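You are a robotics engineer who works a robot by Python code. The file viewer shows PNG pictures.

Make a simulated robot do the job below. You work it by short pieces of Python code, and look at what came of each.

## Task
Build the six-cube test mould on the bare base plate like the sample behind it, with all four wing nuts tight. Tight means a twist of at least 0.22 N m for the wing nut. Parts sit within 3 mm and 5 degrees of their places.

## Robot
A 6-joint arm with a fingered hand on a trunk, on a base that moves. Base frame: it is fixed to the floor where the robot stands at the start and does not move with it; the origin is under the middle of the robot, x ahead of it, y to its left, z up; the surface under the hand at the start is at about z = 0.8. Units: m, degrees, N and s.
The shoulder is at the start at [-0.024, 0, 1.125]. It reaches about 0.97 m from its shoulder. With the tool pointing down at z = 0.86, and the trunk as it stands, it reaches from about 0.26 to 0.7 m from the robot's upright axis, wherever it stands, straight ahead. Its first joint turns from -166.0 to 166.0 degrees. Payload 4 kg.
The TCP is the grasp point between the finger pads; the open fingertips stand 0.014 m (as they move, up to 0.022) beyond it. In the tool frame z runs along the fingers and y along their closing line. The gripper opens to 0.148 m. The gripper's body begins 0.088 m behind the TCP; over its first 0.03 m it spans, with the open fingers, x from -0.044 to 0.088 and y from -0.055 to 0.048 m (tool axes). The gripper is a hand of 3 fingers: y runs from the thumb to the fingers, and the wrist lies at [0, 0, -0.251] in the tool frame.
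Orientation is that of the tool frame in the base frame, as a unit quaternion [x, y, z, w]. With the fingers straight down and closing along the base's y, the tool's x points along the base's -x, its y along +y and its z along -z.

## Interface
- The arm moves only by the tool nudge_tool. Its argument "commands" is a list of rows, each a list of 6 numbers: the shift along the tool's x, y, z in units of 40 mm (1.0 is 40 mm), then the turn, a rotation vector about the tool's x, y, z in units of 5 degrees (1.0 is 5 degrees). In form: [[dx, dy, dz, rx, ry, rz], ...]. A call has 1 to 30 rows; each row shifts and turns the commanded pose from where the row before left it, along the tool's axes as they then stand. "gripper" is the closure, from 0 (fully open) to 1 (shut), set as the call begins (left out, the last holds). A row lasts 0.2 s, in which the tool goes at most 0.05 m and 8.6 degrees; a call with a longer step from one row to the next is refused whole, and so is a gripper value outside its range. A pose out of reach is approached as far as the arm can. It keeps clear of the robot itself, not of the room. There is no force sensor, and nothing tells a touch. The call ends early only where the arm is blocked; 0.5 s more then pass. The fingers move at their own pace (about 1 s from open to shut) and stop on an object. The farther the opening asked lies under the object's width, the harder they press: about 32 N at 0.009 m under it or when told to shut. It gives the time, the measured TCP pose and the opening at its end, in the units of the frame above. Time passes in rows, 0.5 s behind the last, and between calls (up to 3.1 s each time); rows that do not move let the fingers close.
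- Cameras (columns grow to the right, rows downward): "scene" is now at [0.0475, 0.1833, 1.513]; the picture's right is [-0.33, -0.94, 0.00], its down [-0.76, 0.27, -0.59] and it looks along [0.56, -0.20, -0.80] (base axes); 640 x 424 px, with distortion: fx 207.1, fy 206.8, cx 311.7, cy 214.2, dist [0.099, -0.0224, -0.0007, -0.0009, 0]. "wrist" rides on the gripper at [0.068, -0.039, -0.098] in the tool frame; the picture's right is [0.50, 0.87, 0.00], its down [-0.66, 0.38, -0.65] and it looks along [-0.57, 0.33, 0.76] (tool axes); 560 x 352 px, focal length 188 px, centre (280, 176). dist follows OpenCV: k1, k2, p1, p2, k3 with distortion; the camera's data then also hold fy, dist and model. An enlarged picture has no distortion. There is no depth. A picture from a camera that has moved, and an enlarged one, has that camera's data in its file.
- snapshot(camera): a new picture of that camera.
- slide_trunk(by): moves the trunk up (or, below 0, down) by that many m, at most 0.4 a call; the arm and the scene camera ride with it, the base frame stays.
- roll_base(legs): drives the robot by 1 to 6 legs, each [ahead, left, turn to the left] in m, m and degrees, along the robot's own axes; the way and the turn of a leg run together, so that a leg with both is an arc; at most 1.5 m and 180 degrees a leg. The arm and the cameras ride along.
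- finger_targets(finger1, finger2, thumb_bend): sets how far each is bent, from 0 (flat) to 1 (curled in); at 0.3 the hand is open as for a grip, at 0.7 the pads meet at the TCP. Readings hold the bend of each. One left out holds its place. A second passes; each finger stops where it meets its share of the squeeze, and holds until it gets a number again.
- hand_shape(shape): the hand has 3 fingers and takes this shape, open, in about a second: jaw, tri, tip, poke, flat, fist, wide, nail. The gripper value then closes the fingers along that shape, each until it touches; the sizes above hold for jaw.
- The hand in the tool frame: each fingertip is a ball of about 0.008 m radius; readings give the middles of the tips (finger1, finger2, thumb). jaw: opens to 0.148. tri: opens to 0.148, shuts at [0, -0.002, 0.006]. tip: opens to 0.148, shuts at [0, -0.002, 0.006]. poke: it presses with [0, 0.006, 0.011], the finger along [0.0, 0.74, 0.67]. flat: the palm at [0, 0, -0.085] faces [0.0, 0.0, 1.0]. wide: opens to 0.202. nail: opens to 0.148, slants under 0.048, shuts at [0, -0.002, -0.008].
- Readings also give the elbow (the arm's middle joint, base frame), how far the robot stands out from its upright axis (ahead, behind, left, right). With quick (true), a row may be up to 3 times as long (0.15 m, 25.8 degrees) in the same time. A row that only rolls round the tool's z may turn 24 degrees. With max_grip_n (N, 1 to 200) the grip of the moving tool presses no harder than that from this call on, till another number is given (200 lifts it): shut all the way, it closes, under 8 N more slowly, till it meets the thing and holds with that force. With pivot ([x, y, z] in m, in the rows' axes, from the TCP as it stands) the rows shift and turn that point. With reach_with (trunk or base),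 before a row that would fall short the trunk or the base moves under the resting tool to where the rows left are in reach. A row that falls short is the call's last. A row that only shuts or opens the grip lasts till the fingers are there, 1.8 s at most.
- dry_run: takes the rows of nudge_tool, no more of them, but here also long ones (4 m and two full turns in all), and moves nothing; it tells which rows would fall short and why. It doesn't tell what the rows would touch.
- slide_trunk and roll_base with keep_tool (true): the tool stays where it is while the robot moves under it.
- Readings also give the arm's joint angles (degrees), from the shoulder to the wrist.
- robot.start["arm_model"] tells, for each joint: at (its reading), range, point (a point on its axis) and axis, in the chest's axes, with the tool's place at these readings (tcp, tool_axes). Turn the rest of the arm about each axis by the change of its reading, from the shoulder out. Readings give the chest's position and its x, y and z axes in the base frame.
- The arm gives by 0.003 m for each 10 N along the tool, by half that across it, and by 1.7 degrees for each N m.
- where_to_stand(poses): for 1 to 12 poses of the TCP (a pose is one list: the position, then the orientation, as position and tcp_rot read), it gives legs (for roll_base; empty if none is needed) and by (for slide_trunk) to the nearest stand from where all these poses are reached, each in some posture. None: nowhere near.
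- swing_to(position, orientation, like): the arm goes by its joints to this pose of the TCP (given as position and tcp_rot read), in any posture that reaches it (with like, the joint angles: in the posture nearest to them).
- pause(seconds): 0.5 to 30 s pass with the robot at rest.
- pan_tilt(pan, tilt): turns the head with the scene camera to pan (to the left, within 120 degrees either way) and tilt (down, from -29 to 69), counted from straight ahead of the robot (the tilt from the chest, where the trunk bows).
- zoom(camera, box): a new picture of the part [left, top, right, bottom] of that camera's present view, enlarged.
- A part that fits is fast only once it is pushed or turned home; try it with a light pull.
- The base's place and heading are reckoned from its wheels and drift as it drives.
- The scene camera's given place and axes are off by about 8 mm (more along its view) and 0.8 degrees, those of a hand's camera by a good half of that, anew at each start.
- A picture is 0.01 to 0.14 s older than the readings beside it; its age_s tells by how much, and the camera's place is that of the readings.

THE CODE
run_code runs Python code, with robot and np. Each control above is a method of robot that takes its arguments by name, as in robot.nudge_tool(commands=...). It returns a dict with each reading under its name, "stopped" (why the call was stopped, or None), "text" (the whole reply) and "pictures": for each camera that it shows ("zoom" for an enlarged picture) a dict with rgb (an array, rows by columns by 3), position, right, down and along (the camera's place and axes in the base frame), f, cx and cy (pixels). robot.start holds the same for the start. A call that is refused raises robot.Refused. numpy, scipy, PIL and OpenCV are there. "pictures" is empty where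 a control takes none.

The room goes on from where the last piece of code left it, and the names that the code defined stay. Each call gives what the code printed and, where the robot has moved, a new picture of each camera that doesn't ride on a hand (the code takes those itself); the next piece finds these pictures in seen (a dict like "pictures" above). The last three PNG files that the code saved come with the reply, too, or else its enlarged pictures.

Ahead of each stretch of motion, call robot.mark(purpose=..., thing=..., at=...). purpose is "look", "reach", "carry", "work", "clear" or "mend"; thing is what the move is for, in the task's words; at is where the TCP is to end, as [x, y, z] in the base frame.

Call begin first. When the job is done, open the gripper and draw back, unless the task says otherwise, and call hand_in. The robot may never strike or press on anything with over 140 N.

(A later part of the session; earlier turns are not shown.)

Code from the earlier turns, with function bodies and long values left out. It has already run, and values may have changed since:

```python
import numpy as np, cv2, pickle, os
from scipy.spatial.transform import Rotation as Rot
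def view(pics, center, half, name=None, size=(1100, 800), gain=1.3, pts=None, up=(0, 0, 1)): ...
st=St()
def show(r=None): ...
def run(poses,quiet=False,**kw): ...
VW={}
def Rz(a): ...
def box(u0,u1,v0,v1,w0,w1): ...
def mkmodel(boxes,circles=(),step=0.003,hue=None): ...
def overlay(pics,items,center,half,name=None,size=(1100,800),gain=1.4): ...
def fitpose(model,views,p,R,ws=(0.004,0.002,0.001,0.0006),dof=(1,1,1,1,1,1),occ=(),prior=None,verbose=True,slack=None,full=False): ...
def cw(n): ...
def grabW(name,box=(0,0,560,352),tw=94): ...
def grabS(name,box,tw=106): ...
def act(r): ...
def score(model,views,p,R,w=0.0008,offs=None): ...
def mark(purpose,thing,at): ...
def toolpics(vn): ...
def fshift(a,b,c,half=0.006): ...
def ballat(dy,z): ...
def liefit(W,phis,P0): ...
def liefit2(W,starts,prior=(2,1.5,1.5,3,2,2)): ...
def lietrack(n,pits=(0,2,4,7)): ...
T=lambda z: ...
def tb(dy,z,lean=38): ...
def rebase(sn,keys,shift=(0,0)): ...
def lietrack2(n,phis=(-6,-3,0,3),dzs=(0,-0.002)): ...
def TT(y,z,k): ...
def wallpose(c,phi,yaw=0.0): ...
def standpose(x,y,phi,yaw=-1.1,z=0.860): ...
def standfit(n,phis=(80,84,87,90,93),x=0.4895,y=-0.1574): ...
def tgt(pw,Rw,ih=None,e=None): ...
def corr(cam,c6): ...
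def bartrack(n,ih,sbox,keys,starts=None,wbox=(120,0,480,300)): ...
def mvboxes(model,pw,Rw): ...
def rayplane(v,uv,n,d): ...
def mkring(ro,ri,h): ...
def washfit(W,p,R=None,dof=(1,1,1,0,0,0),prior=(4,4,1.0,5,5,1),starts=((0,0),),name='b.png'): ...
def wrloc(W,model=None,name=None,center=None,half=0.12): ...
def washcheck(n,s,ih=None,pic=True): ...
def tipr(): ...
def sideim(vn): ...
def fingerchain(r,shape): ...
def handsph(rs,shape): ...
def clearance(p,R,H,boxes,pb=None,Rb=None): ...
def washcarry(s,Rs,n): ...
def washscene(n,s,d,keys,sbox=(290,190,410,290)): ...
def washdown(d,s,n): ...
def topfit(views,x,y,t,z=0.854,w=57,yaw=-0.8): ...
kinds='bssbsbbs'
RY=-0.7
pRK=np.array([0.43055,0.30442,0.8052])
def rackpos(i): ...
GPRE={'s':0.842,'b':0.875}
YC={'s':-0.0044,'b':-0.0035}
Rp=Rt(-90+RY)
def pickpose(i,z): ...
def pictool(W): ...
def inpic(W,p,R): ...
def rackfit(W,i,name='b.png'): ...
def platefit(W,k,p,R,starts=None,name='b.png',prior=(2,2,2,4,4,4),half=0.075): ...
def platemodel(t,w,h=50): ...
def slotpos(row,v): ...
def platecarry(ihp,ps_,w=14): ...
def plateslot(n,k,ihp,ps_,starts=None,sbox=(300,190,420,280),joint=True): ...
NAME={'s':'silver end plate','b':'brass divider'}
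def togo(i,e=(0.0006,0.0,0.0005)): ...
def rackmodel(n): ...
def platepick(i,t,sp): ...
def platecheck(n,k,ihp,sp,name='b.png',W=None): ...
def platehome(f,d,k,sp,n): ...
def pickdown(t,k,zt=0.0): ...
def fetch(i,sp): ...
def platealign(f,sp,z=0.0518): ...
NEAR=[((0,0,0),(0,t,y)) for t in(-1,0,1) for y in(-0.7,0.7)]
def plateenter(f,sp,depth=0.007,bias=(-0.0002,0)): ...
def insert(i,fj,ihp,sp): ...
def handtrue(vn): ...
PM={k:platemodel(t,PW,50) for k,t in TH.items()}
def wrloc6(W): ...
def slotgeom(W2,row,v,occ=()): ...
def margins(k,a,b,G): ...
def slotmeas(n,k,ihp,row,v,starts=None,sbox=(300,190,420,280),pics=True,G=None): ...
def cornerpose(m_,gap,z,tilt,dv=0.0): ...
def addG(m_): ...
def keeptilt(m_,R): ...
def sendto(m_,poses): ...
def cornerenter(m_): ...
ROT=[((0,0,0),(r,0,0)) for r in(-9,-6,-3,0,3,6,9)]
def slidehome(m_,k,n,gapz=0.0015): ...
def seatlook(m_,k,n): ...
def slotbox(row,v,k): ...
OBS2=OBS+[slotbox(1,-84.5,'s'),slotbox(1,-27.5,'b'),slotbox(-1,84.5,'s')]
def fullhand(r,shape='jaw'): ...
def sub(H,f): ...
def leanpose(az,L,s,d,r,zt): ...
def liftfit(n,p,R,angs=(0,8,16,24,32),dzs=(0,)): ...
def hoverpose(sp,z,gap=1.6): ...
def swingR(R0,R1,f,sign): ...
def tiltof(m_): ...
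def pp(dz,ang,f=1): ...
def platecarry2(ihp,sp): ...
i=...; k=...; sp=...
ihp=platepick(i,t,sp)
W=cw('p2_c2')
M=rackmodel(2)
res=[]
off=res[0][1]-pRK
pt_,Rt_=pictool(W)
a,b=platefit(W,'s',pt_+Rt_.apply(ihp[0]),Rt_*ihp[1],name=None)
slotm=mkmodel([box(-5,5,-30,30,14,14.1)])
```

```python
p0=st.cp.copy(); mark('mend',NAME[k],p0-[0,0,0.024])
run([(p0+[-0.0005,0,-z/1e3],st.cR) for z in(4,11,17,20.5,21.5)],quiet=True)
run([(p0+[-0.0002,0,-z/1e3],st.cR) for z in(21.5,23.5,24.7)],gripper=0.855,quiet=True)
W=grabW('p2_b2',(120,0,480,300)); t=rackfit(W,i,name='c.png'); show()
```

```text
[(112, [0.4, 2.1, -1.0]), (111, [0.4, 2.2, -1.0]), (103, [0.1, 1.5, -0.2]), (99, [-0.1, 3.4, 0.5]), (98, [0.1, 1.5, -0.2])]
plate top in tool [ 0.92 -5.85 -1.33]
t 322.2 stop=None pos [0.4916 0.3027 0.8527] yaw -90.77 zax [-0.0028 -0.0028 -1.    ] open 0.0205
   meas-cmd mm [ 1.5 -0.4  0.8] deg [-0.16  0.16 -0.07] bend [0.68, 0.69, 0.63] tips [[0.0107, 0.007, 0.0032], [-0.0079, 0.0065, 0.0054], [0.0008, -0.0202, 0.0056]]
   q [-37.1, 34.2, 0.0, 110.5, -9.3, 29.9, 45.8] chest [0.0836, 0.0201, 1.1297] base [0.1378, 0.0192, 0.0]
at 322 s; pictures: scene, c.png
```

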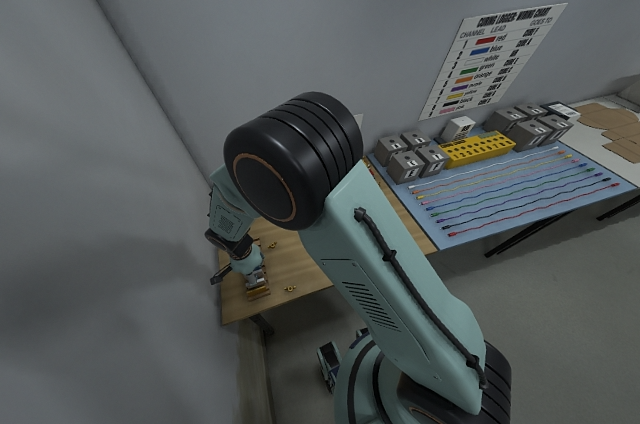

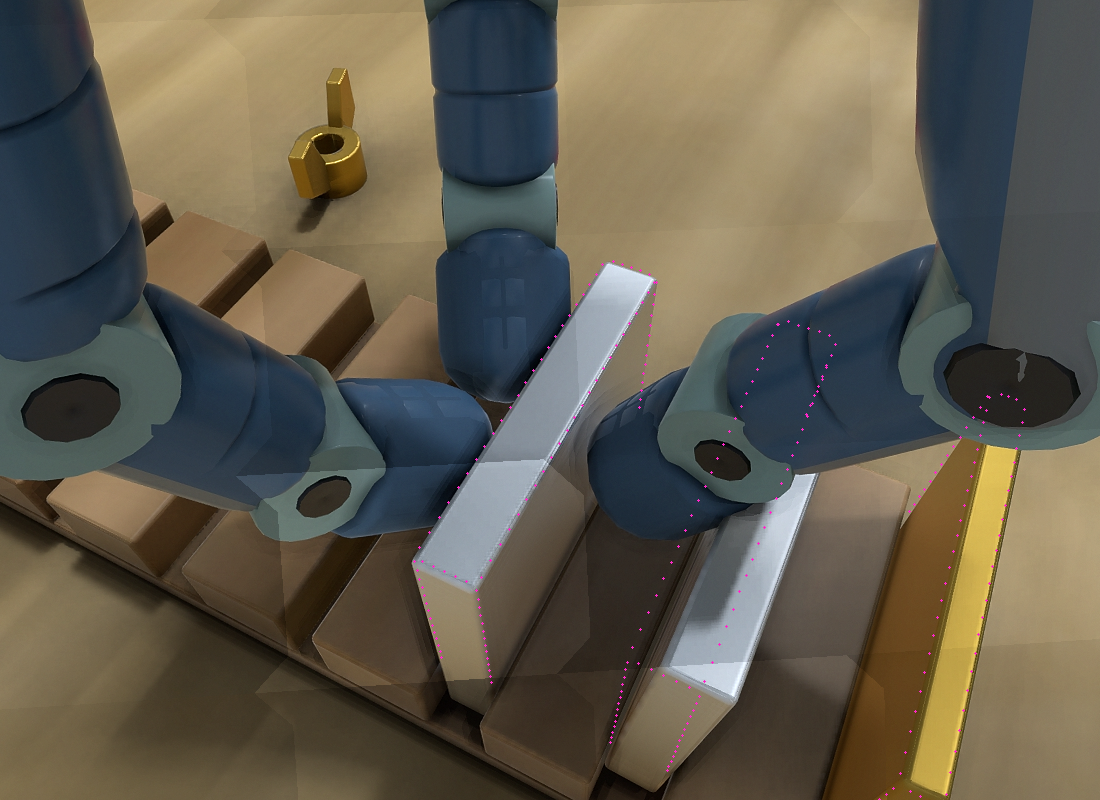

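```python
p0=st.cp+st.cR.apply([0,-0.0006,0])
run([(p0,st.cR)]*3,gripper=1,max_grip_n=8,quiet=True)
mark('carry',NAME[k],sp+[0,0,0.05])
run([(st.cp+[0,0,z],st.cR) for z in(0.004,0.012,0.022)])
W=grabW('p2_c3',(120,0,480,300)); pt_,Rt_=pictool(W)
a,b=platefit(W,k,pt_+Rt_.apply([0,YC[k]-0.0005,0.0485]),Rz(RY)); ihp=inpic(W,a,b)
```

```text
t 324.6 stop=None pos [0.4911 0.3036 0.8752] yaw -90.77 zax [-0.0014 -0.0042 -1.    ] open 0.0069
   meas-cmd mm [1.6 0.5 1.3] deg [-0.24  0.08 -0.07] bend [0.7, 0.71, 0.65] tips [[0.0068, 0.0036, 0.0056], [-0.004, 0.0033, 0.0052], [0.0, -0.0172, 0.0066]]
   q [-37.4, 31.4, 0.0, 110.7, -8.8, 32.3, 45.5] chest [0.0836, 0.0203, 1.1297] base [0.1378, 0.0192, 0.0]
scores [113, 113, 112, 111, 111, 111, 87, 85, 82, 82, 81, 81, 81, 79, 77]
fit pos [484.23 306.19 829.11] rpy [-0.62 -1.25 -0.07] ['138 pts med 0.06'] sd [0.1  0.18 0.31 0.2  0.11 0.13] off []
top in tool [ 1.9 -6.6 -2.2]
at 325 s; pictures: scene, b.png
```

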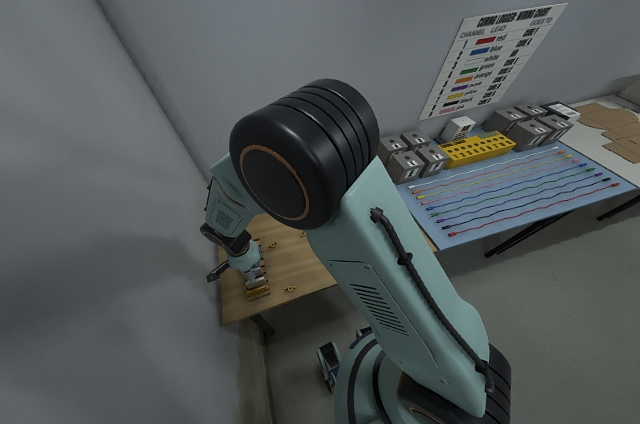

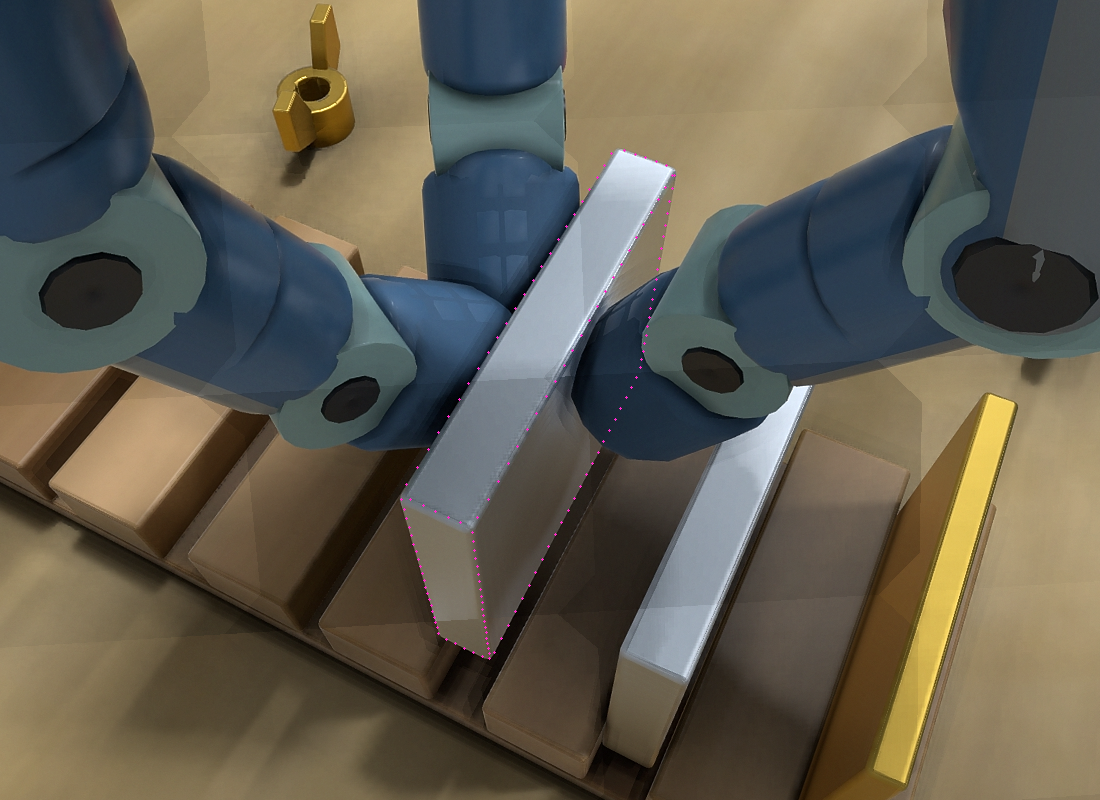

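```python
platecarry2(ihp,sp)
m_=addG(slotmeas('p2_d',k,ihp,-1,-0.0845)); print(np.round(m_['df'],2),np.round(m_['dn'],2))
```

```text
t 328.3 stop=None pos [ 0.4938 -0.1909  0.9142] yaw 178.42 zax [-0.0856  0.025  -0.996 ] open 0.0069
   meas-cmd mm [-1.2  1.9  1.2] deg [-0.05  0.34  0.14] bend [0.7, 0.71, 0.65] tips [[0.0068, 0.0036, 0.0056], [-0.004, 0.0033, 0.0052], [0.0, -0.0172, 0.0066]]
   q [29.0, 24.7, 0.0, 113.9, 3.8, 39.9, 59.6] chest [0.0836, 0.02, 1.1297] base [0.1378, 0.0192, 0.0]
scores [87, 87, 84, 82, 81, 80, 80, 79, 79]
fit pos [ 491.63 -185.75  865.42] rpy [ -5.54   0.83 -91.24] ['135 pts med 0.08'] sd [0.19 0.1  0.29 0.14 0.21 0.16] off []
grooves [-62.23 -84.23] [ -4.41 -84.24]
wrist near corner: u gap -0.50 v 0.13 z 8.15 | far corner: u gap 1.99 v -0.24 z 2.69 | least margin -0.50
joint near corner: u gap -0.15 v 0.06 z 9.32 | far corner: u gap 1.70 v -0.02 z 3.23 | least margin -0.15
rot [ 0.54  6.17 -0.12] turn in hand [ 0.22  1.03 -0.15] scores 80 77
[-1.7  -0.02  3.23] [-0.15  0.06  9.32]
at 328 s; pictures: scene, a.png, b.png
```

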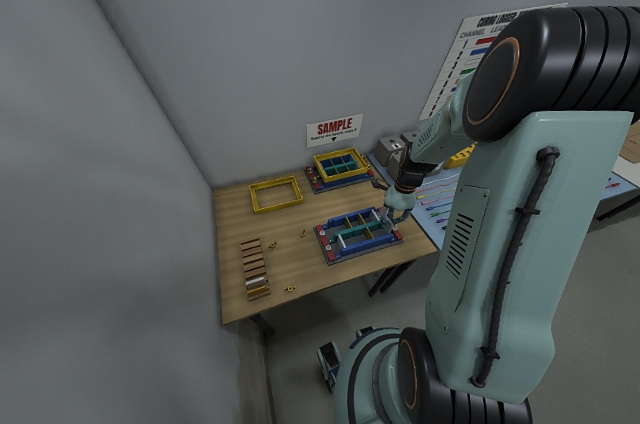

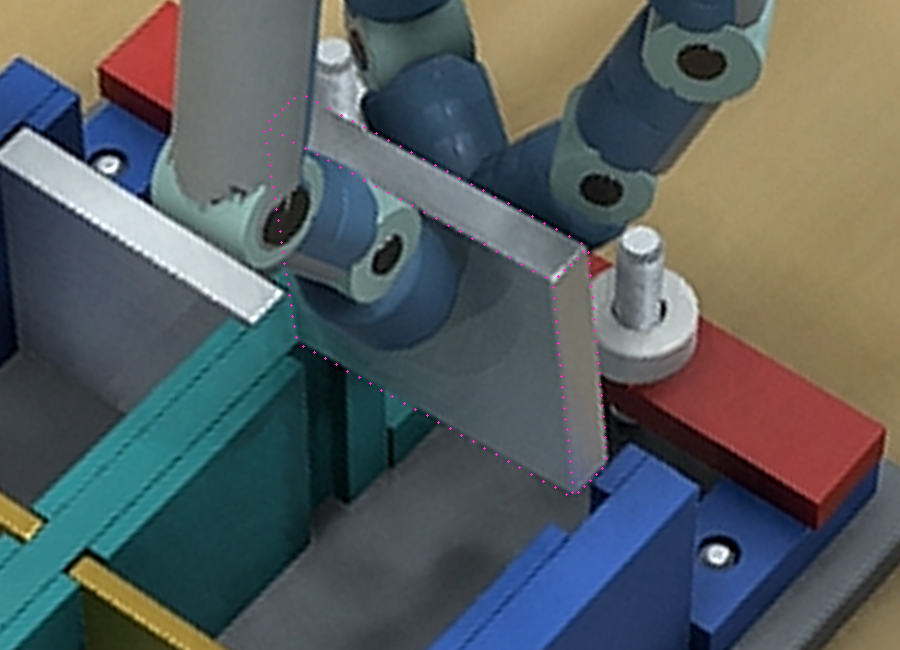

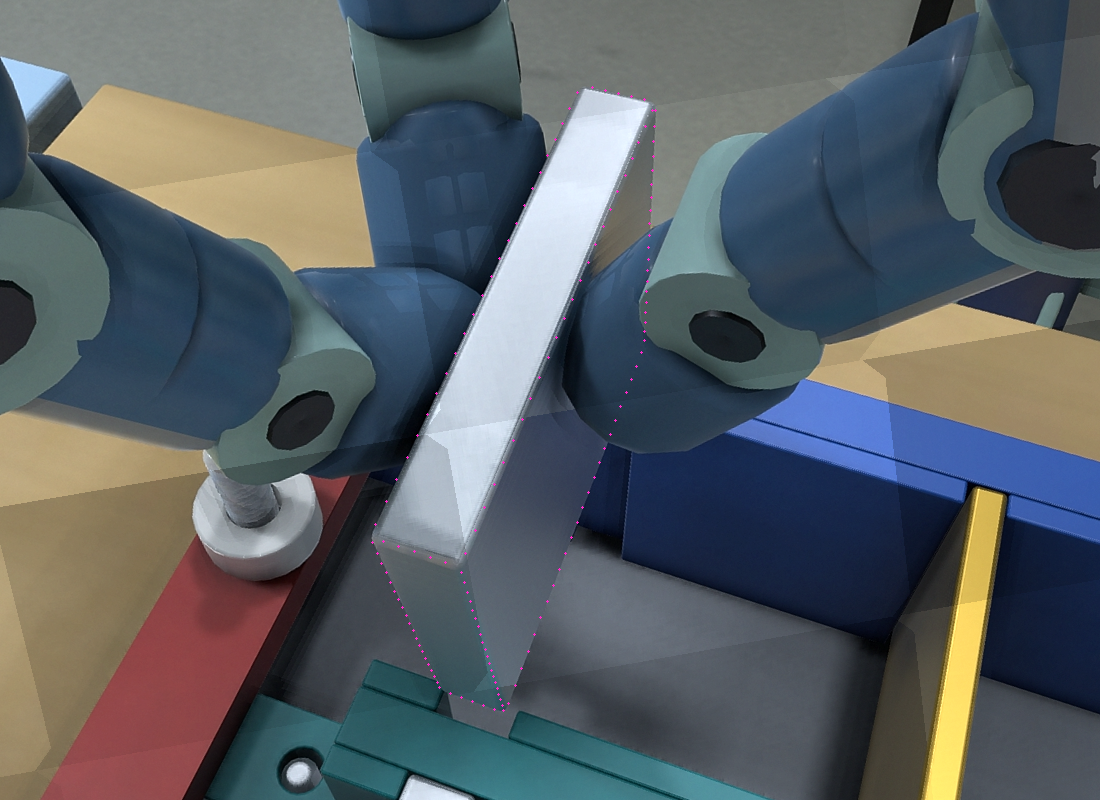

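```python
cornerenter(m_)
m2=addG(slotmeas('p2_f',k,m_['ih'],-1,-0.0845,starts=ROT)); print(np.round(m2['df'],2),np.round(m2['dn'],2))
```

```text
t 330.3 stop=None pos [ 0.4926 -0.1916  0.8998] yaw 178.27 zax [ 0.0203  0.0257 -0.9995] open 0.0069
   meas-cmd mm [ 0.9  1.2 -0.4] deg [-0.01  0.44 -0.14] bend [0.7, 0.71, 0.65] tips [[0.0068, 0.0036, 0.0056], [-0.004, 0.0033, 0.0052], [0.0, -0.0172, 0.0066]]
   q [30.8, 23.8, 0.0, 119.0, 11.3, 30.8, 51.4] chest [0.0835, 0.0202, 1.1297] base [0.1377, 0.0192, 0.0]
scores [78, 74, 74, 61, 56, 52, 50]
fit pos [ 492.86 -185.27  853.11] rpy [ -3.02   0.92 -90.93] ['122 pts med 0.07'] sd [0.3  0.11 0.34 0.13 0.38 0.17] off []
grooves [-62.29 -84.23] [ -4.41 -84.16]
wrist near corner: u gap 0.70 v 0.48 z -5.40 | far corner: u gap 0.66 v 0.30 z -8.38 | least margin 0.22
joint near corner: u gap 0.70 v 0.48 z -4.52 | far corner: u gap 0.68 v 0.37 z -7.90 | least margin 0.22
rot [ 0.85  3.4  -0.07] turn in hand [0.46 3.36 0.24] scores 67 83
[-0.68  0.37 -7.9 ] [ 0.7   0.48 -4.52]
at 330 s; pictures: scene, a.png, b.png
```

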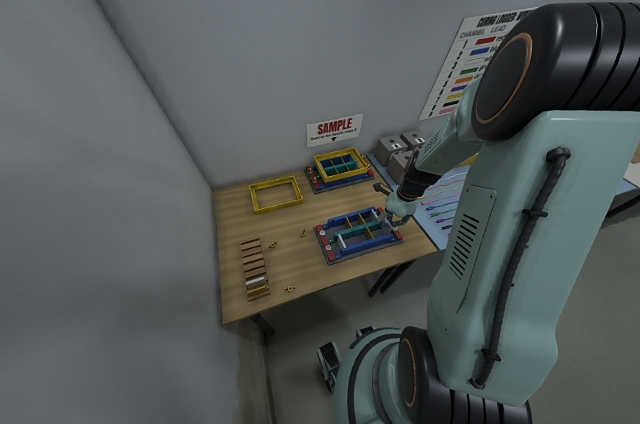

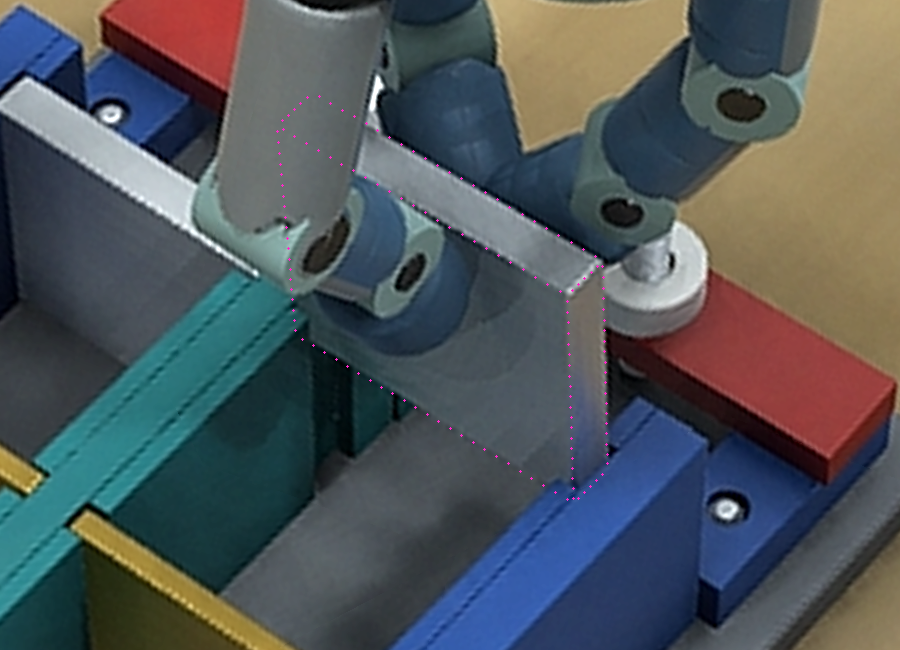

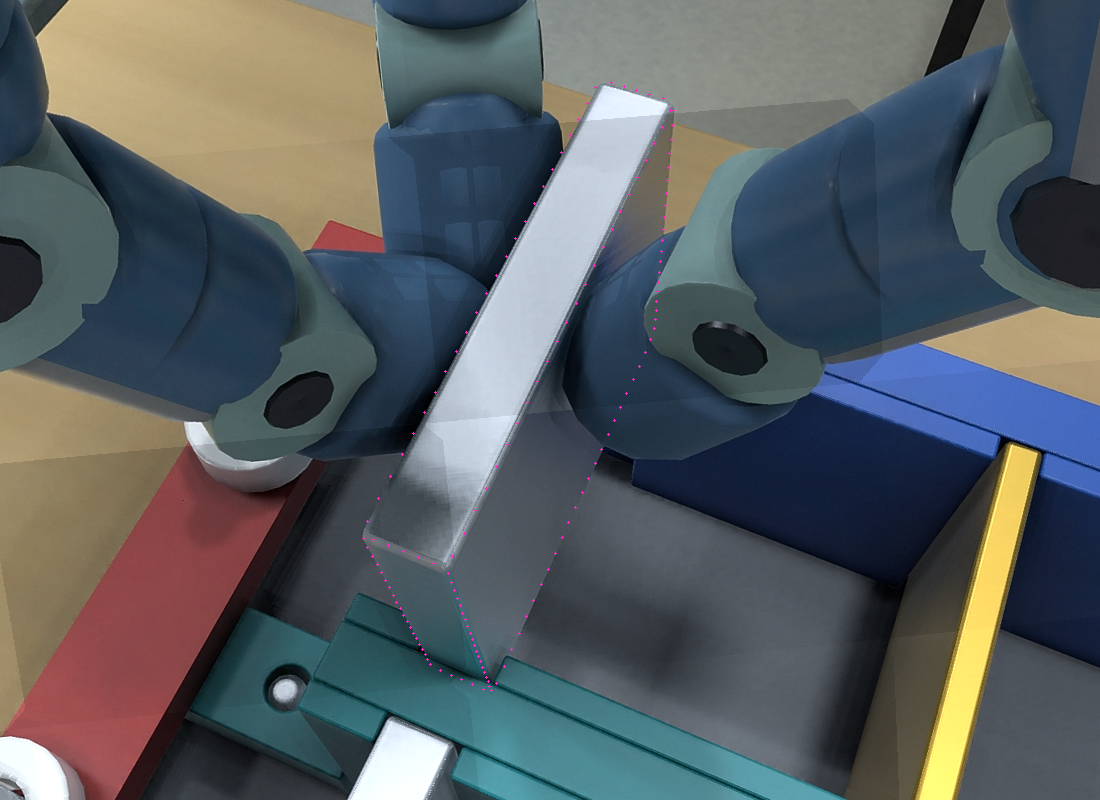

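```python
def homeposes(m2,zend=-48.0):
    t=np.degrees((m2['f'][1]*m2['R'].inv()).as_rotvec())[1]; z=m2['df'][2]; H_=zend-z
    return sendto(m2,[cornerpose(m2,0.7,z+H_*f,t*g) for f,g in((0.06,0.55),(0.2,0.2),(0.4,0.15),(0.62,0.15),(0.81,0.15),(0.94,0.15),(1,0.15))])
ps=homeposes(m2); W2=wrloc6(cw('wp2_f')); pt_,Rt_=pictool(W2); dpic=pt_-st.cp
Hh=fullhand([7.5,7.5,17.2]); Ho=fullhand(17.5)
for dz in(0,1,2,3): print(dz,clearance(ps[-1][0]+dpic+[0,0,dz/1e3],ps[-1][1],Hh,OBS2),clearance(ps[-1][0]+dpic+[0,0,dz/1e3],ps[-1][1],Ho,OBS2))
print(ps[-1][0],dpic, ps[-1][1].apply([0,0,1]))
```

```text
0 (np.float64(0.1), ((1, 0), 26)) (np.float64(-5.6), ((1, 0), 26))
1 (np.float64(0.6), ((1, 0), 26)) (np.float64(-5.6), ((1, 0), 26))
2 (np.float64(1.2), ((1, 0), 26)) (np.float64(-5.3), ((1, 0), 26))
3 (np.float64(1.8), ((1, 0), 26)) (np.float64(-4.8), ((1, 0), 26))
[ 0.48931609 -0.19242507  0.85864691] [0.00089012 0.00036389 0.00115161] [ 0.07836364  0.0112345  -0.99686154]
at 330 s; pictures: none, as the robot has not moved
```

```python
a,b=m2['f']; top=a+b.apply([0,0,0.042])-m2['c']; print('pinch-height offset',np.round(top*1e3,2))
lat=-np.r_[top[:2],0]*0.85; H_=a[2]-0.81-0.002
pe=st.cp+lat+[0,0,-H_]
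for dz in(0,1,2): print(dz,clearance(pe+dpic+[0,0,dz/1e3],st.cR,Hh,OBS2),clearance(pe+dpic+[0,0,dz/1e3],st.cR,fullhand([7.5,7.5,22]),OBS2),clearance(pe+dpic+[0,0,dz/1e3],st.cR,Ho,OBS2))
print(pe)
```

```text
pinch-height offset [ 2.51 -0.2  35.71]
0 (np.float64(0.7), ((1, 0), 26)) (np.float64(0.7), ((1, 0), 26)) (np.float64(-5.3), ((1, 0), 26))
1 (np.float64(1.2), ((1, 0), 26)) (np.float64(1.2), ((1, 0), 26)) (np.float64(-5.2), ((1, 0), 26))
2 (np.float64(1.8), ((1, 0), 26)) (np.float64(1.8), ((1, 0), 26)) (np.float64(-4.8), ((1, 0), 26))
[ 0.48958108 -0.192579    0.85837771]
at 330 s; pictures: none, as the robot has not moved
```

```python
p0=st.cp.copy(); H_=a[2]-0.81-0.0032
run([(p0+lat*g+[0,0,-H_*f],st.cR) for f,g in((0.06,0.35),(0.2,0.75),(0.4,1),(0.62,1),(0.81,1),(0.94,1),(1,1))])
print(seatlook(m2,k,'p2_g'))
S=grabS('sp2_g',[300,190,420,280]); view(S,m2['c'],0.07,'a.png',size=(900,650))
```

```text
t 332.1 stop=None pos [ 0.4897 -0.1911  0.8607] yaw 178.15 zax [ 0.0204  0.0257 -0.9995] open 0.0068
   meas-cmd mm [0.1 1.5 1.1] deg [-0.01  0.44 -0.25] bend [0.7, 0.71, 0.65] tips [[0.0068, 0.0036, 0.0056], [-0.004, 0.0033, 0.0052], [0.0, -0.0172, 0.0066]]
   q [30.5, 28.9, 0.0, 119.7, 13.6, 25.1, 49.1] chest [0.0836, 0.0201, 1.1297] base [0.1378, 0.0192, 0.0]
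[32, 29, 29] top edge against the wall tops (u,v,z) [-0.06 -0.18  1.35]
(np.int64(32), np.float64(0.0013525162522208811))
at 332 s; pictures: scene, b.png, a.png
```

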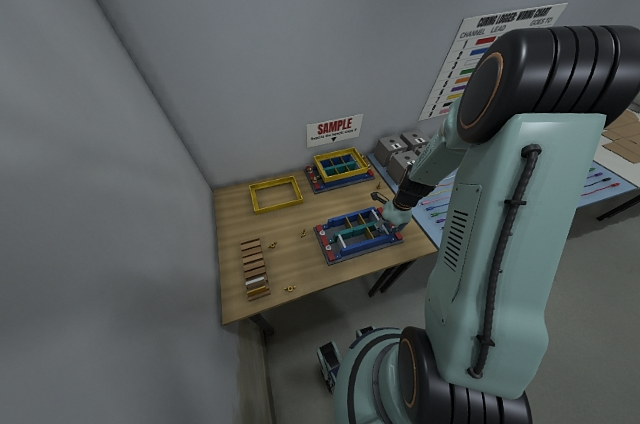

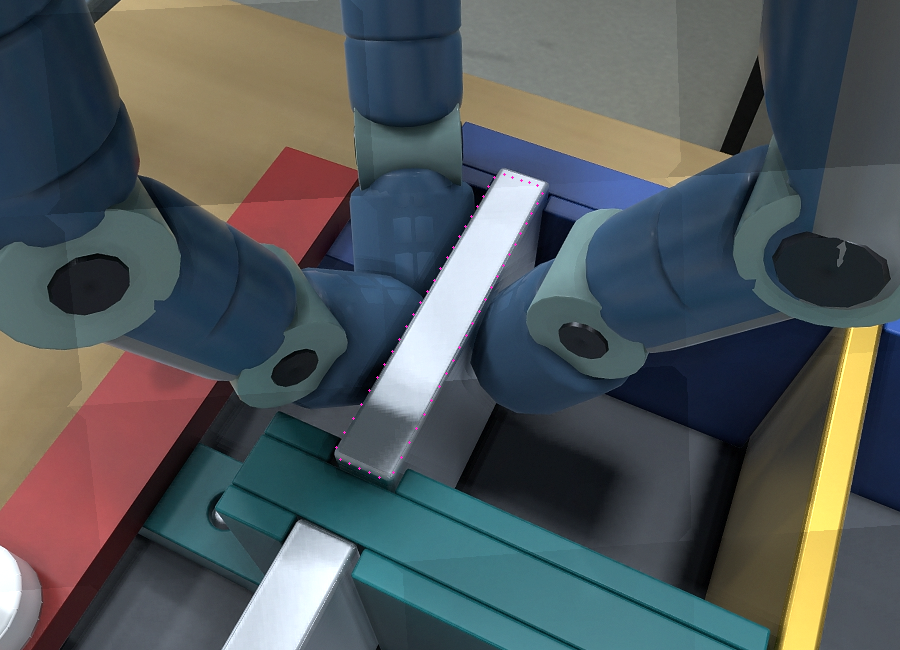

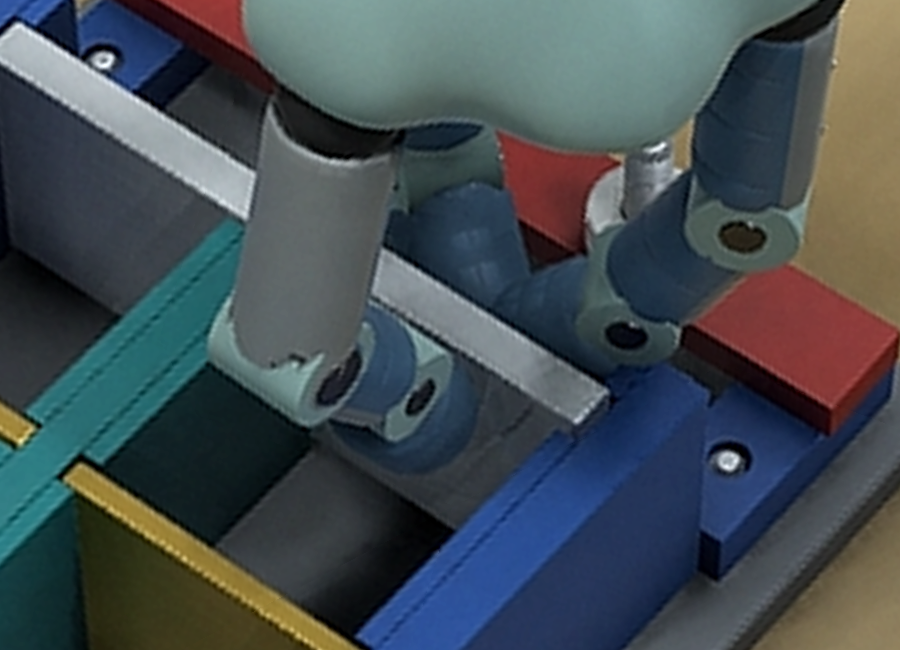

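```python
p0=st.cp.copy(); mark('clear',NAME[k],p0+[0,-0.003,0.028])
act(robot.finger_targets(thumb_bend=0.62))
run([(p0+d,st.cR) for d in ([0.0005,-0.0025,0],[0.001,-0.0035,0.001],[0.001,-0.0035,0.006],[0.001,-0.003,0.017],[0.001,-0.002,0.028])])
print(seatlook(m2,k,'p2_h'))
```

```text
t 333.1 stop=None pos [ 0.4903 -0.1931  0.8597] yaw 178.15 zax [ 0.0224  0.0257 -0.9994] open 0.0114
   meas-cmd mm [ 0.7 -0.5  0.1] deg [-0.01  0.33 -0.26] bend [0.7, 0.71, 0.62] tips [[0.0073, 0.0014, 0.0058], [-0.0039, 0.0029, 0.0063], [0.0002, -0.0233, 0.0068]]
   q [30.7, 29.0, 0.0, 119.6, 13.6, 25.0, 49.0] chest [0.0836, 0.0197, 1.1297] base [0.1378, 0.0192, 0.0]
t 334.6 stop=None pos [ 0.4894 -0.1921  0.8878] yaw 178.15 zax [ 0.0204  0.0257 -0.9995] open 0.0082
   meas-cmd mm [-1.2  2.5  0.2] deg [-0.01  0.44 -0.25] bend [0.71, 0.72, 0.62] tips [[0.0066, -0.0013, 0.005], [-0.0041, -0.0019, 0.0047], [-0.0002, -0.0229, 0.0051]]
   q [31.1, 25.3, 0.0, 119.4, 12.1, 29.0, 50.3] chest [0.0836, 0.0202, 1.1297] base [0.1378, 0.0192, 0.0]
[35, 25, 25] top edge against the wall tops (u,v,z) [-0.4   0.39 -0.84]
(np.int64(35), np.float64(-0.0008435023969278754))
at 335 s; pictures: scene, b.png
```

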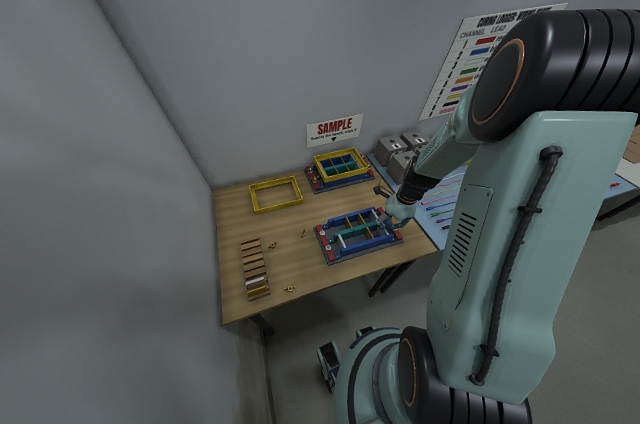

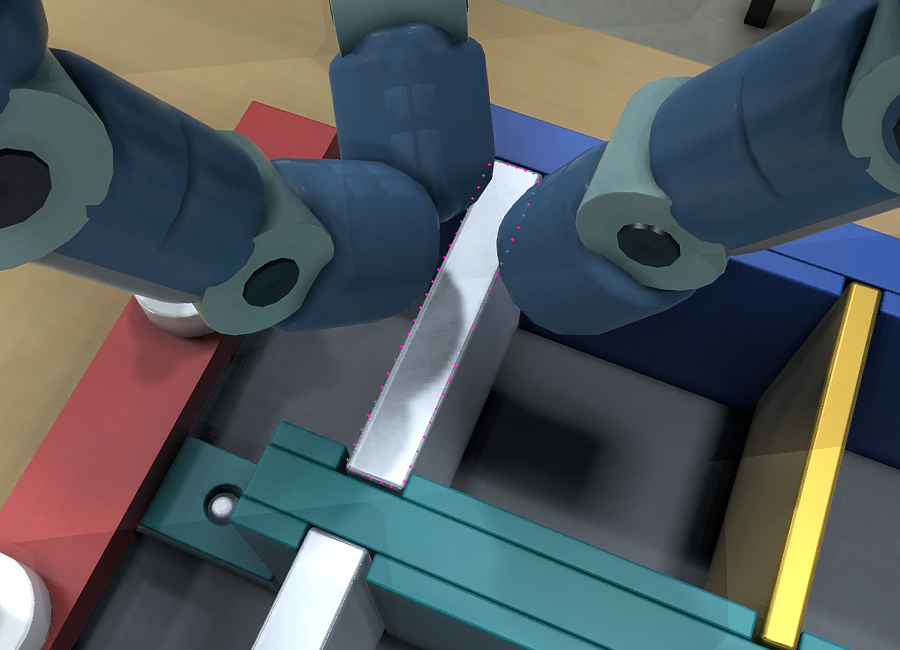

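```python
i=1; k=kinds[i]; sp=slotpos(1,0.0845)
run(togo(i),gripper=GPRE['b'])
W=grabW('p%d_a'%i,(120,0,480,300)); t=rackfit(W,i,name='c.png')
pt_,Rt_=pictool(W); a,b=platefit(W,k,pt_+Rt_.apply(t)-[0,0,0.05],Rz(RY),name='b.png',starts=[((0,0,z),(0,0,0)) for z in(-1.5,0,1.5)],prior=(2,2,2,1,1,3))
```

```text
t 338.1 stop=None pos [0.4655 0.3043 0.874 ] yaw -90.77 zax [-0.0057  0.     -1.    ] open 0.0188
   meas-cmd mm [0.9 0.3 0.5] deg [ 0.    0.32 -0.07] bend [0.65, 0.65, 0.65] tips [[0.0148, 0.0085, 0.0056], [-0.0153, 0.0078, 0.006], [-0.0004, -0.0168, 0.0061]]
   q [-39.3, 29.9, 0.0, 114.7, -9.3, 30.0, 47.9] chest [0.0835, 0.0202, 1.1297] base [0.1377, 0.0192, 0.0]
[(68, [-1.4, 1.1, -0.0]), (68, [-1.4, 1.1, -0.1]), (66, [-1.4, 1.1, -0.0]), (62, [-1.4, 1.2, 0.1]), (57, [2.4, -3.2, -2.3])]
plate top in tool [-0.39 -8.07 19.35]
scores [70, 66, 62]
fit pos [458.35 303.82 804.27] rpy [-1.04 -0.97 -0.65] ['122 pts med 0.08'] sd [0.11 0.23 0.41 0.27 0.13 0.17] off []
top in tool [-0.8 -7.7 20.2]
at 338 s; pictures: scene, c.png, b.png
```

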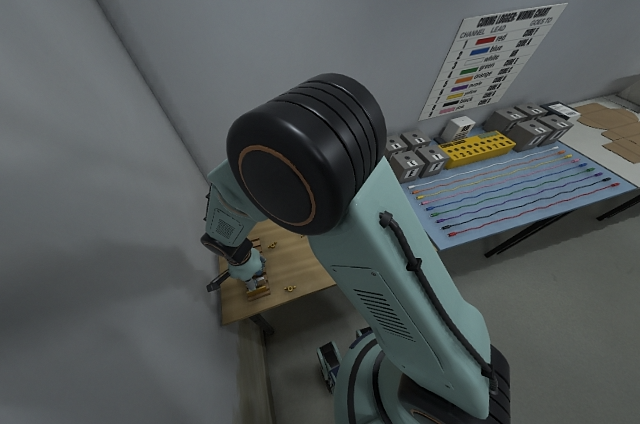

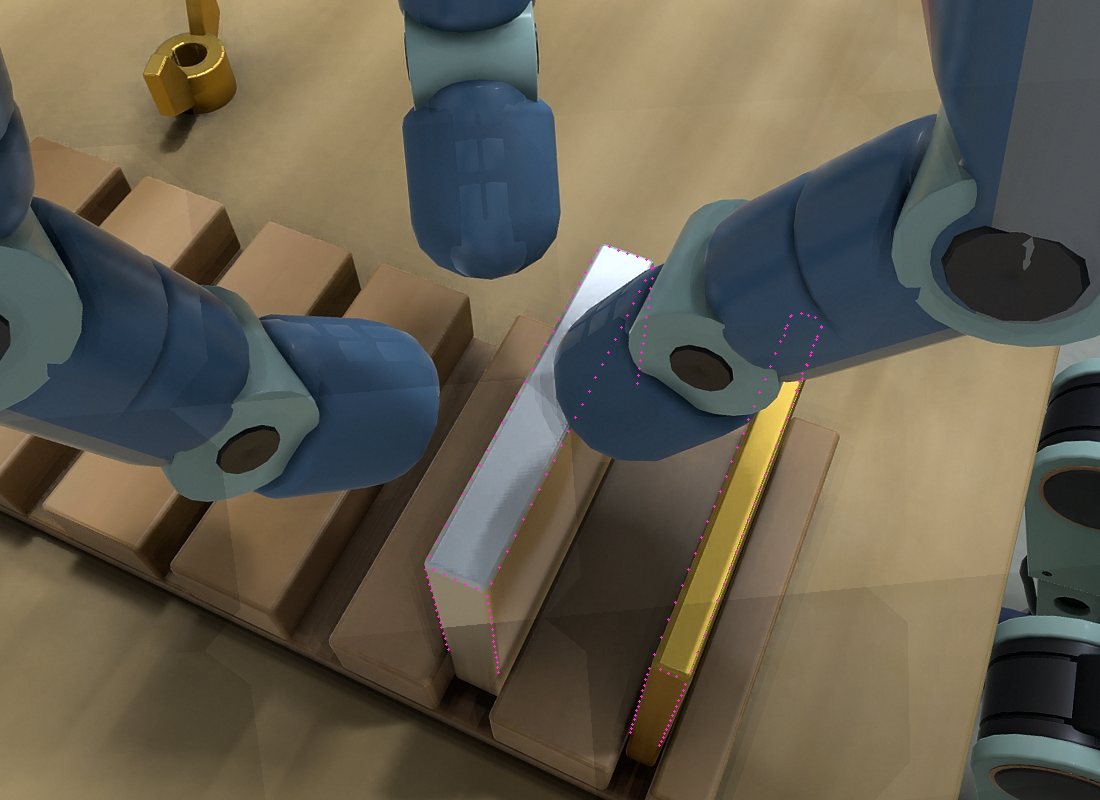

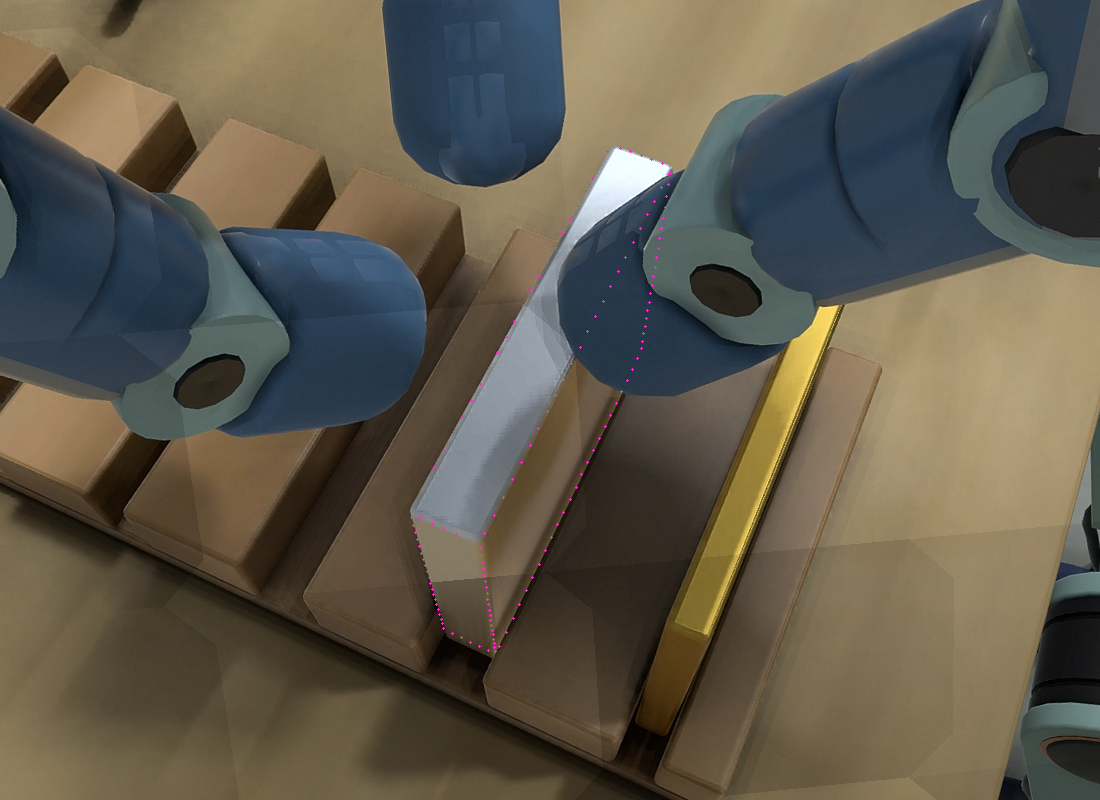

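```python
t=np.array([-0.0007,-0.0076,0.0208])
ihp=platepick(i,t,sp); top=ihp[0]+ihp[1].apply([0,0,0.05]); print(np.round(top*1e3,1),st.r['opening'])
```

```text
t 341.5 stop=None pos [0.4628 0.3045 0.877 ] yaw -90.77 zax [-0.0042  0.0014 -1.    ] open 0.0077
   meas-cmd mm [0.7 1.2 2.3] deg [ 0.08  0.24 -0.07] bend [0.7, 0.71, 0.65] tips [[0.0062, 0.0045, 0.0066], [-0.0056, 0.0037, 0.0064], [-0.0002, -0.0169, 0.0061]]
   q [-39.5, 29.3, 0.0, 115.4, -9.4, 29.8, 48.2] chest [0.0836, 0.0203, 1.1297] base [0.1377, 0.0192, 0.0]
scores [104, 101, 101, 100, 100, 98, 96, 84, 83, 83, 82, 80, 73, 64, 55]
fit pos [458.43 304.14 827.61] rpy [ 0.24 -2.18 -0.59] ['139 pts med 0.06'] sd [0.1  0.18 0.34 0.2  0.12 0.14] off []
top in tool [-0.2 -6.9 -1.2]
[-0.2 -6.9 -1.2] 0.0077
at 341 s; pictures: scene, b.png
```

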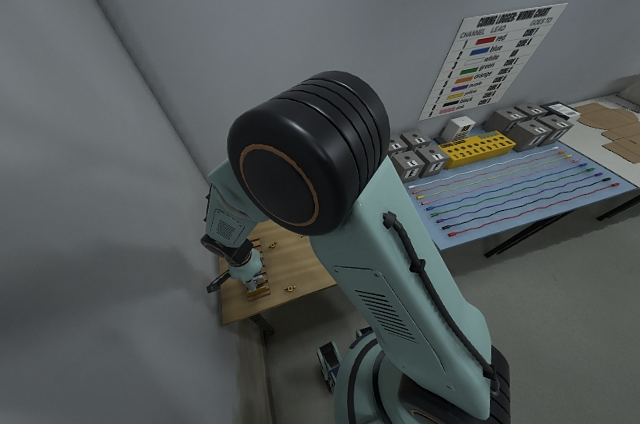

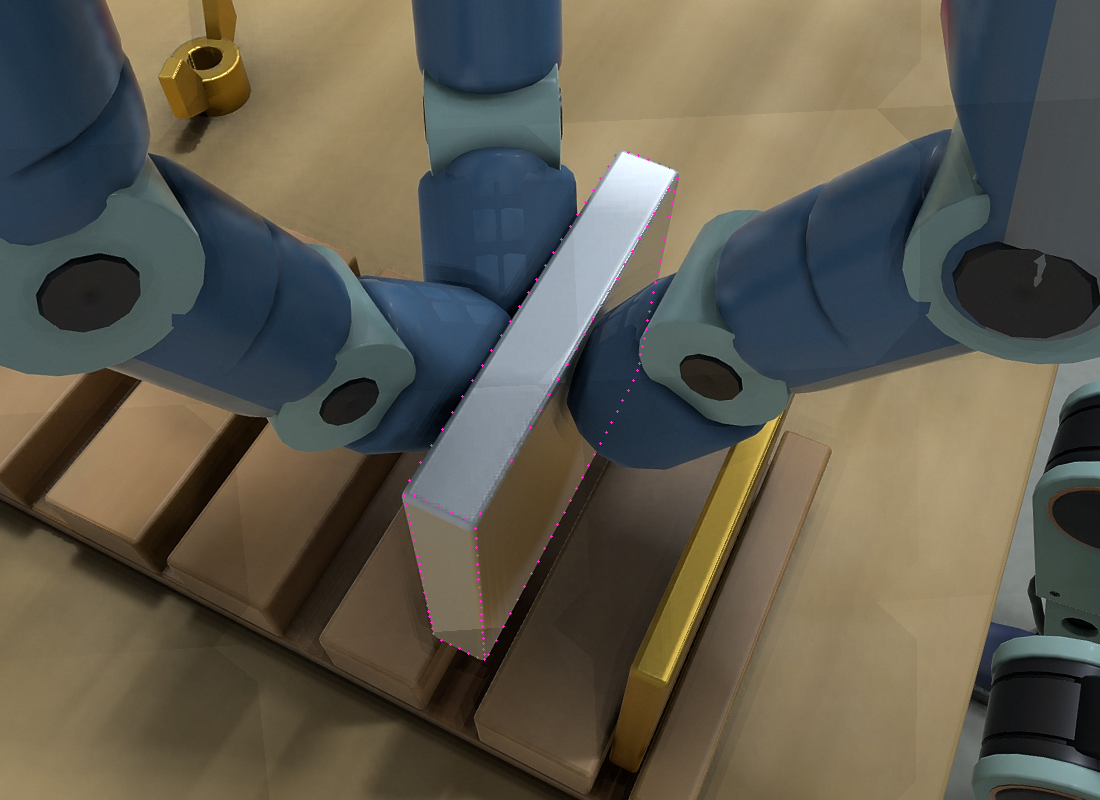

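```python
platecarry2(ihp,sp)
m_=addG(slotmeas('p1_d',k,ihp,1,0.0845)); print(np.round(m_['df'],2),np.round(m_['dn'],2))
```

```text
t 345.1 stop=None pos [ 0.5662 -0.0256  0.9155] yaw 178.60 zax [-0.0975  0.0389 -0.9945] open 0.0076
   meas-cmd mm [ 0.9 -0.5  1.8] deg [-0.12  0.48 -0.21] bend [0.7, 0.71, 0.65] tips [[0.0062, 0.0045, 0.0066], [-0.0056, 0.0037, 0.0064], [-0.0002, -0.0169, 0.0061]]
   q [6.5, 26.0, 0.0, 109.0, 3.5, 43.3, 82.1] chest [0.0837, 0.0202, 1.1297] base [0.1377, 0.0192, 0.0]
scores [82, 81, 81, 80, 80, 80, 80, 80, 79]
fit pos [563.33 -18.7  867.68] rpy [ -5.14   0.62 -91.71] ['136 pts med 0.09'] sd [0.25 0.1  0.3  0.14 0.23 0.16] off []
grooves [ 3.74 84.55] [61.51 84.98]
wrist near corner: u gap 2.96 v -0.40 z 10.21 | far corner: u gap -1.56 v -1.71 z 5.14 | least margin -1.56
joint near corner: u gap 3.28 v -0.63 z 10.54 | far corner: u gap -1.89 v -1.49 z 5.52 | least margin -1.89
rot [ 0.32  5.09 -0.45] turn in hand [ 0.23 -0.3  -0.21] scores 79 110
[ 1.89 -1.49  5.52] [ 3.28 -0.63 10.54]
at 345 s; pictures: scene, a.png, b.png
```

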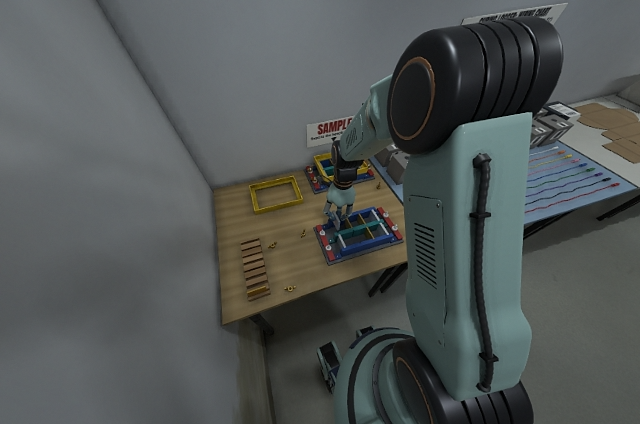

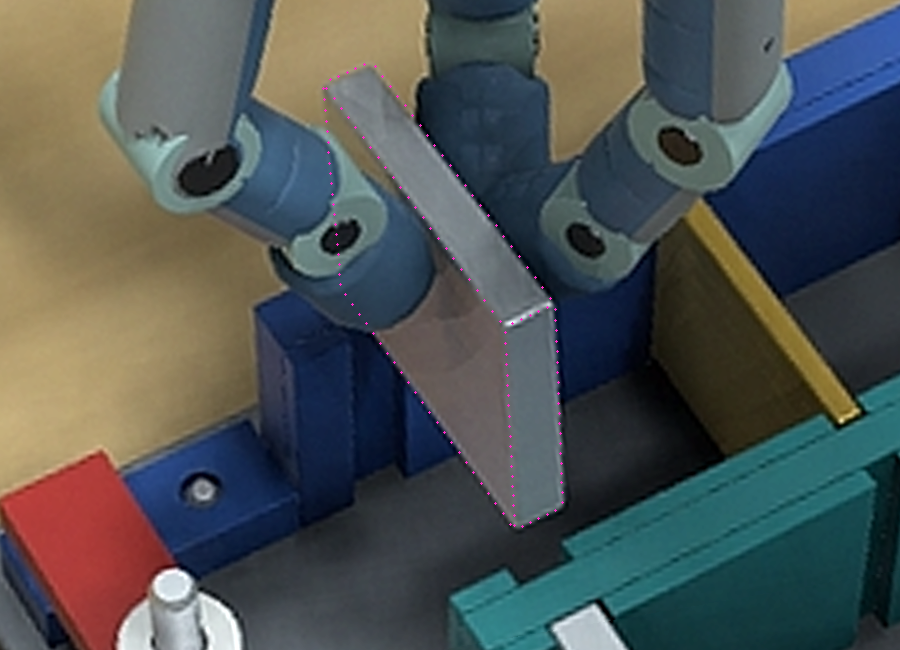

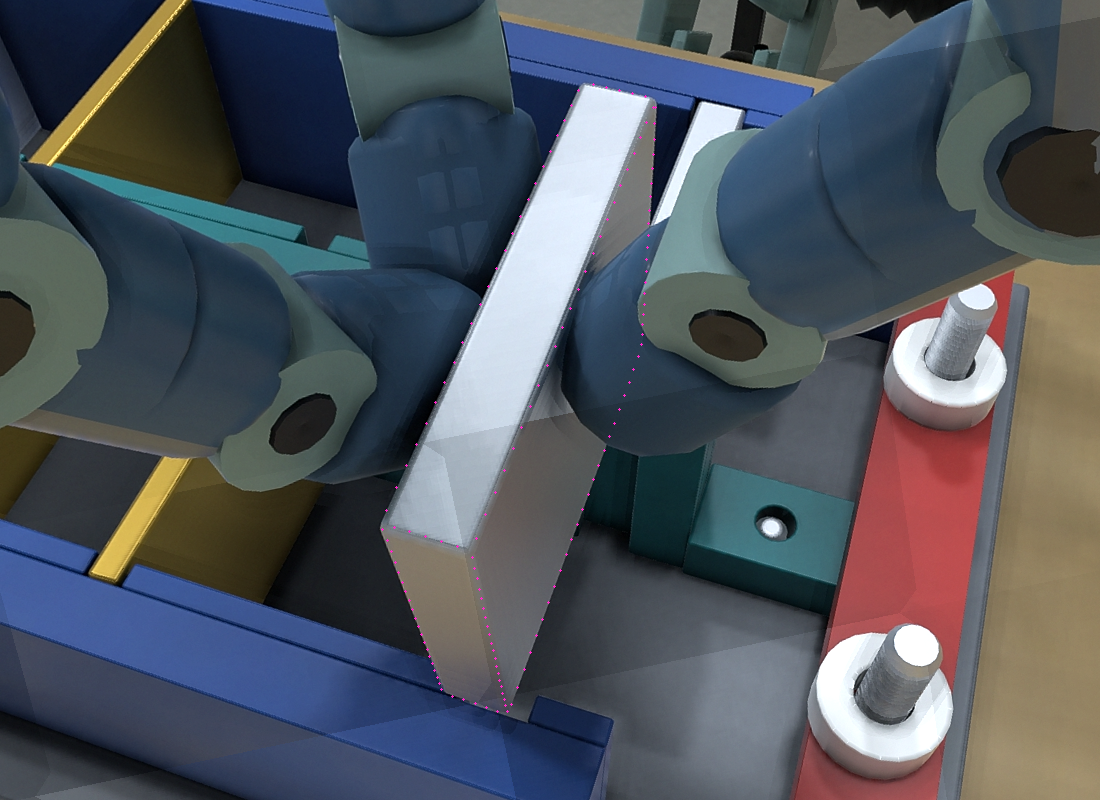

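```python
run(sendto(m_,[cornerpose(m_,1.3,3.8,5.0),cornerpose(m_,1.9,1.6,5.0)]))
m_=addG(slotmeas('p1_e',k,m_['ih'],1,0.0845,starts=NEAR)); print(np.round(m_['df'],2),np.round(m_['dn'],2))
```

```text
t 346.0 stop=None pos [ 0.5624 -0.0241  0.9106] yaw 179.87 zax [-0.086   0.0398 -0.9955] open 0.0076
   meas-cmd mm [ 0.9 -0.1  0.9] deg [-0.03 -0.14  0.14] bend [0.7, 0.71, 0.65] tips [[0.0062, 0.0045, 0.0066], [-0.0056, 0.0037, 0.0064], [-0.0002, -0.0169, 0.0061]]
   q [6.6, 25.8, 0.0, 110.6, 4.0, 41.4, 80.6] chest [0.0836, 0.0202, 1.1297] base [0.1378, 0.0192, 0.0]
scores [85, 85, 85, 85, 85, 83]
fit pos [559.18 -17.45 863.02] rpy [ -4.65   0.79 -90.68] ['137 pts med 0.07'] sd [0.22 0.1  0.28 0.14 0.22 0.14] off []
grooves [ 3.48 85.02] [61.5  84.95]
wrist near corner: u gap -0.98 v -0.20 z 5.31 | far corner: u gap 2.58 v 0.03 z 0.72 | least margin -0.98
joint near corner: u gap -0.60 v -0.44 z 5.60 | far corner: u gap 2.20 v 0.26 z 1.15 | least margin -0.60
rot [0.44 4.51 0.62] turn in hand [-0.06  0.09  0.04] scores 85 104
[-2.2   0.26  1.15] [-0.6  -0.44  5.6 ]
at 346 s; pictures: scene, a.png, b.png
```

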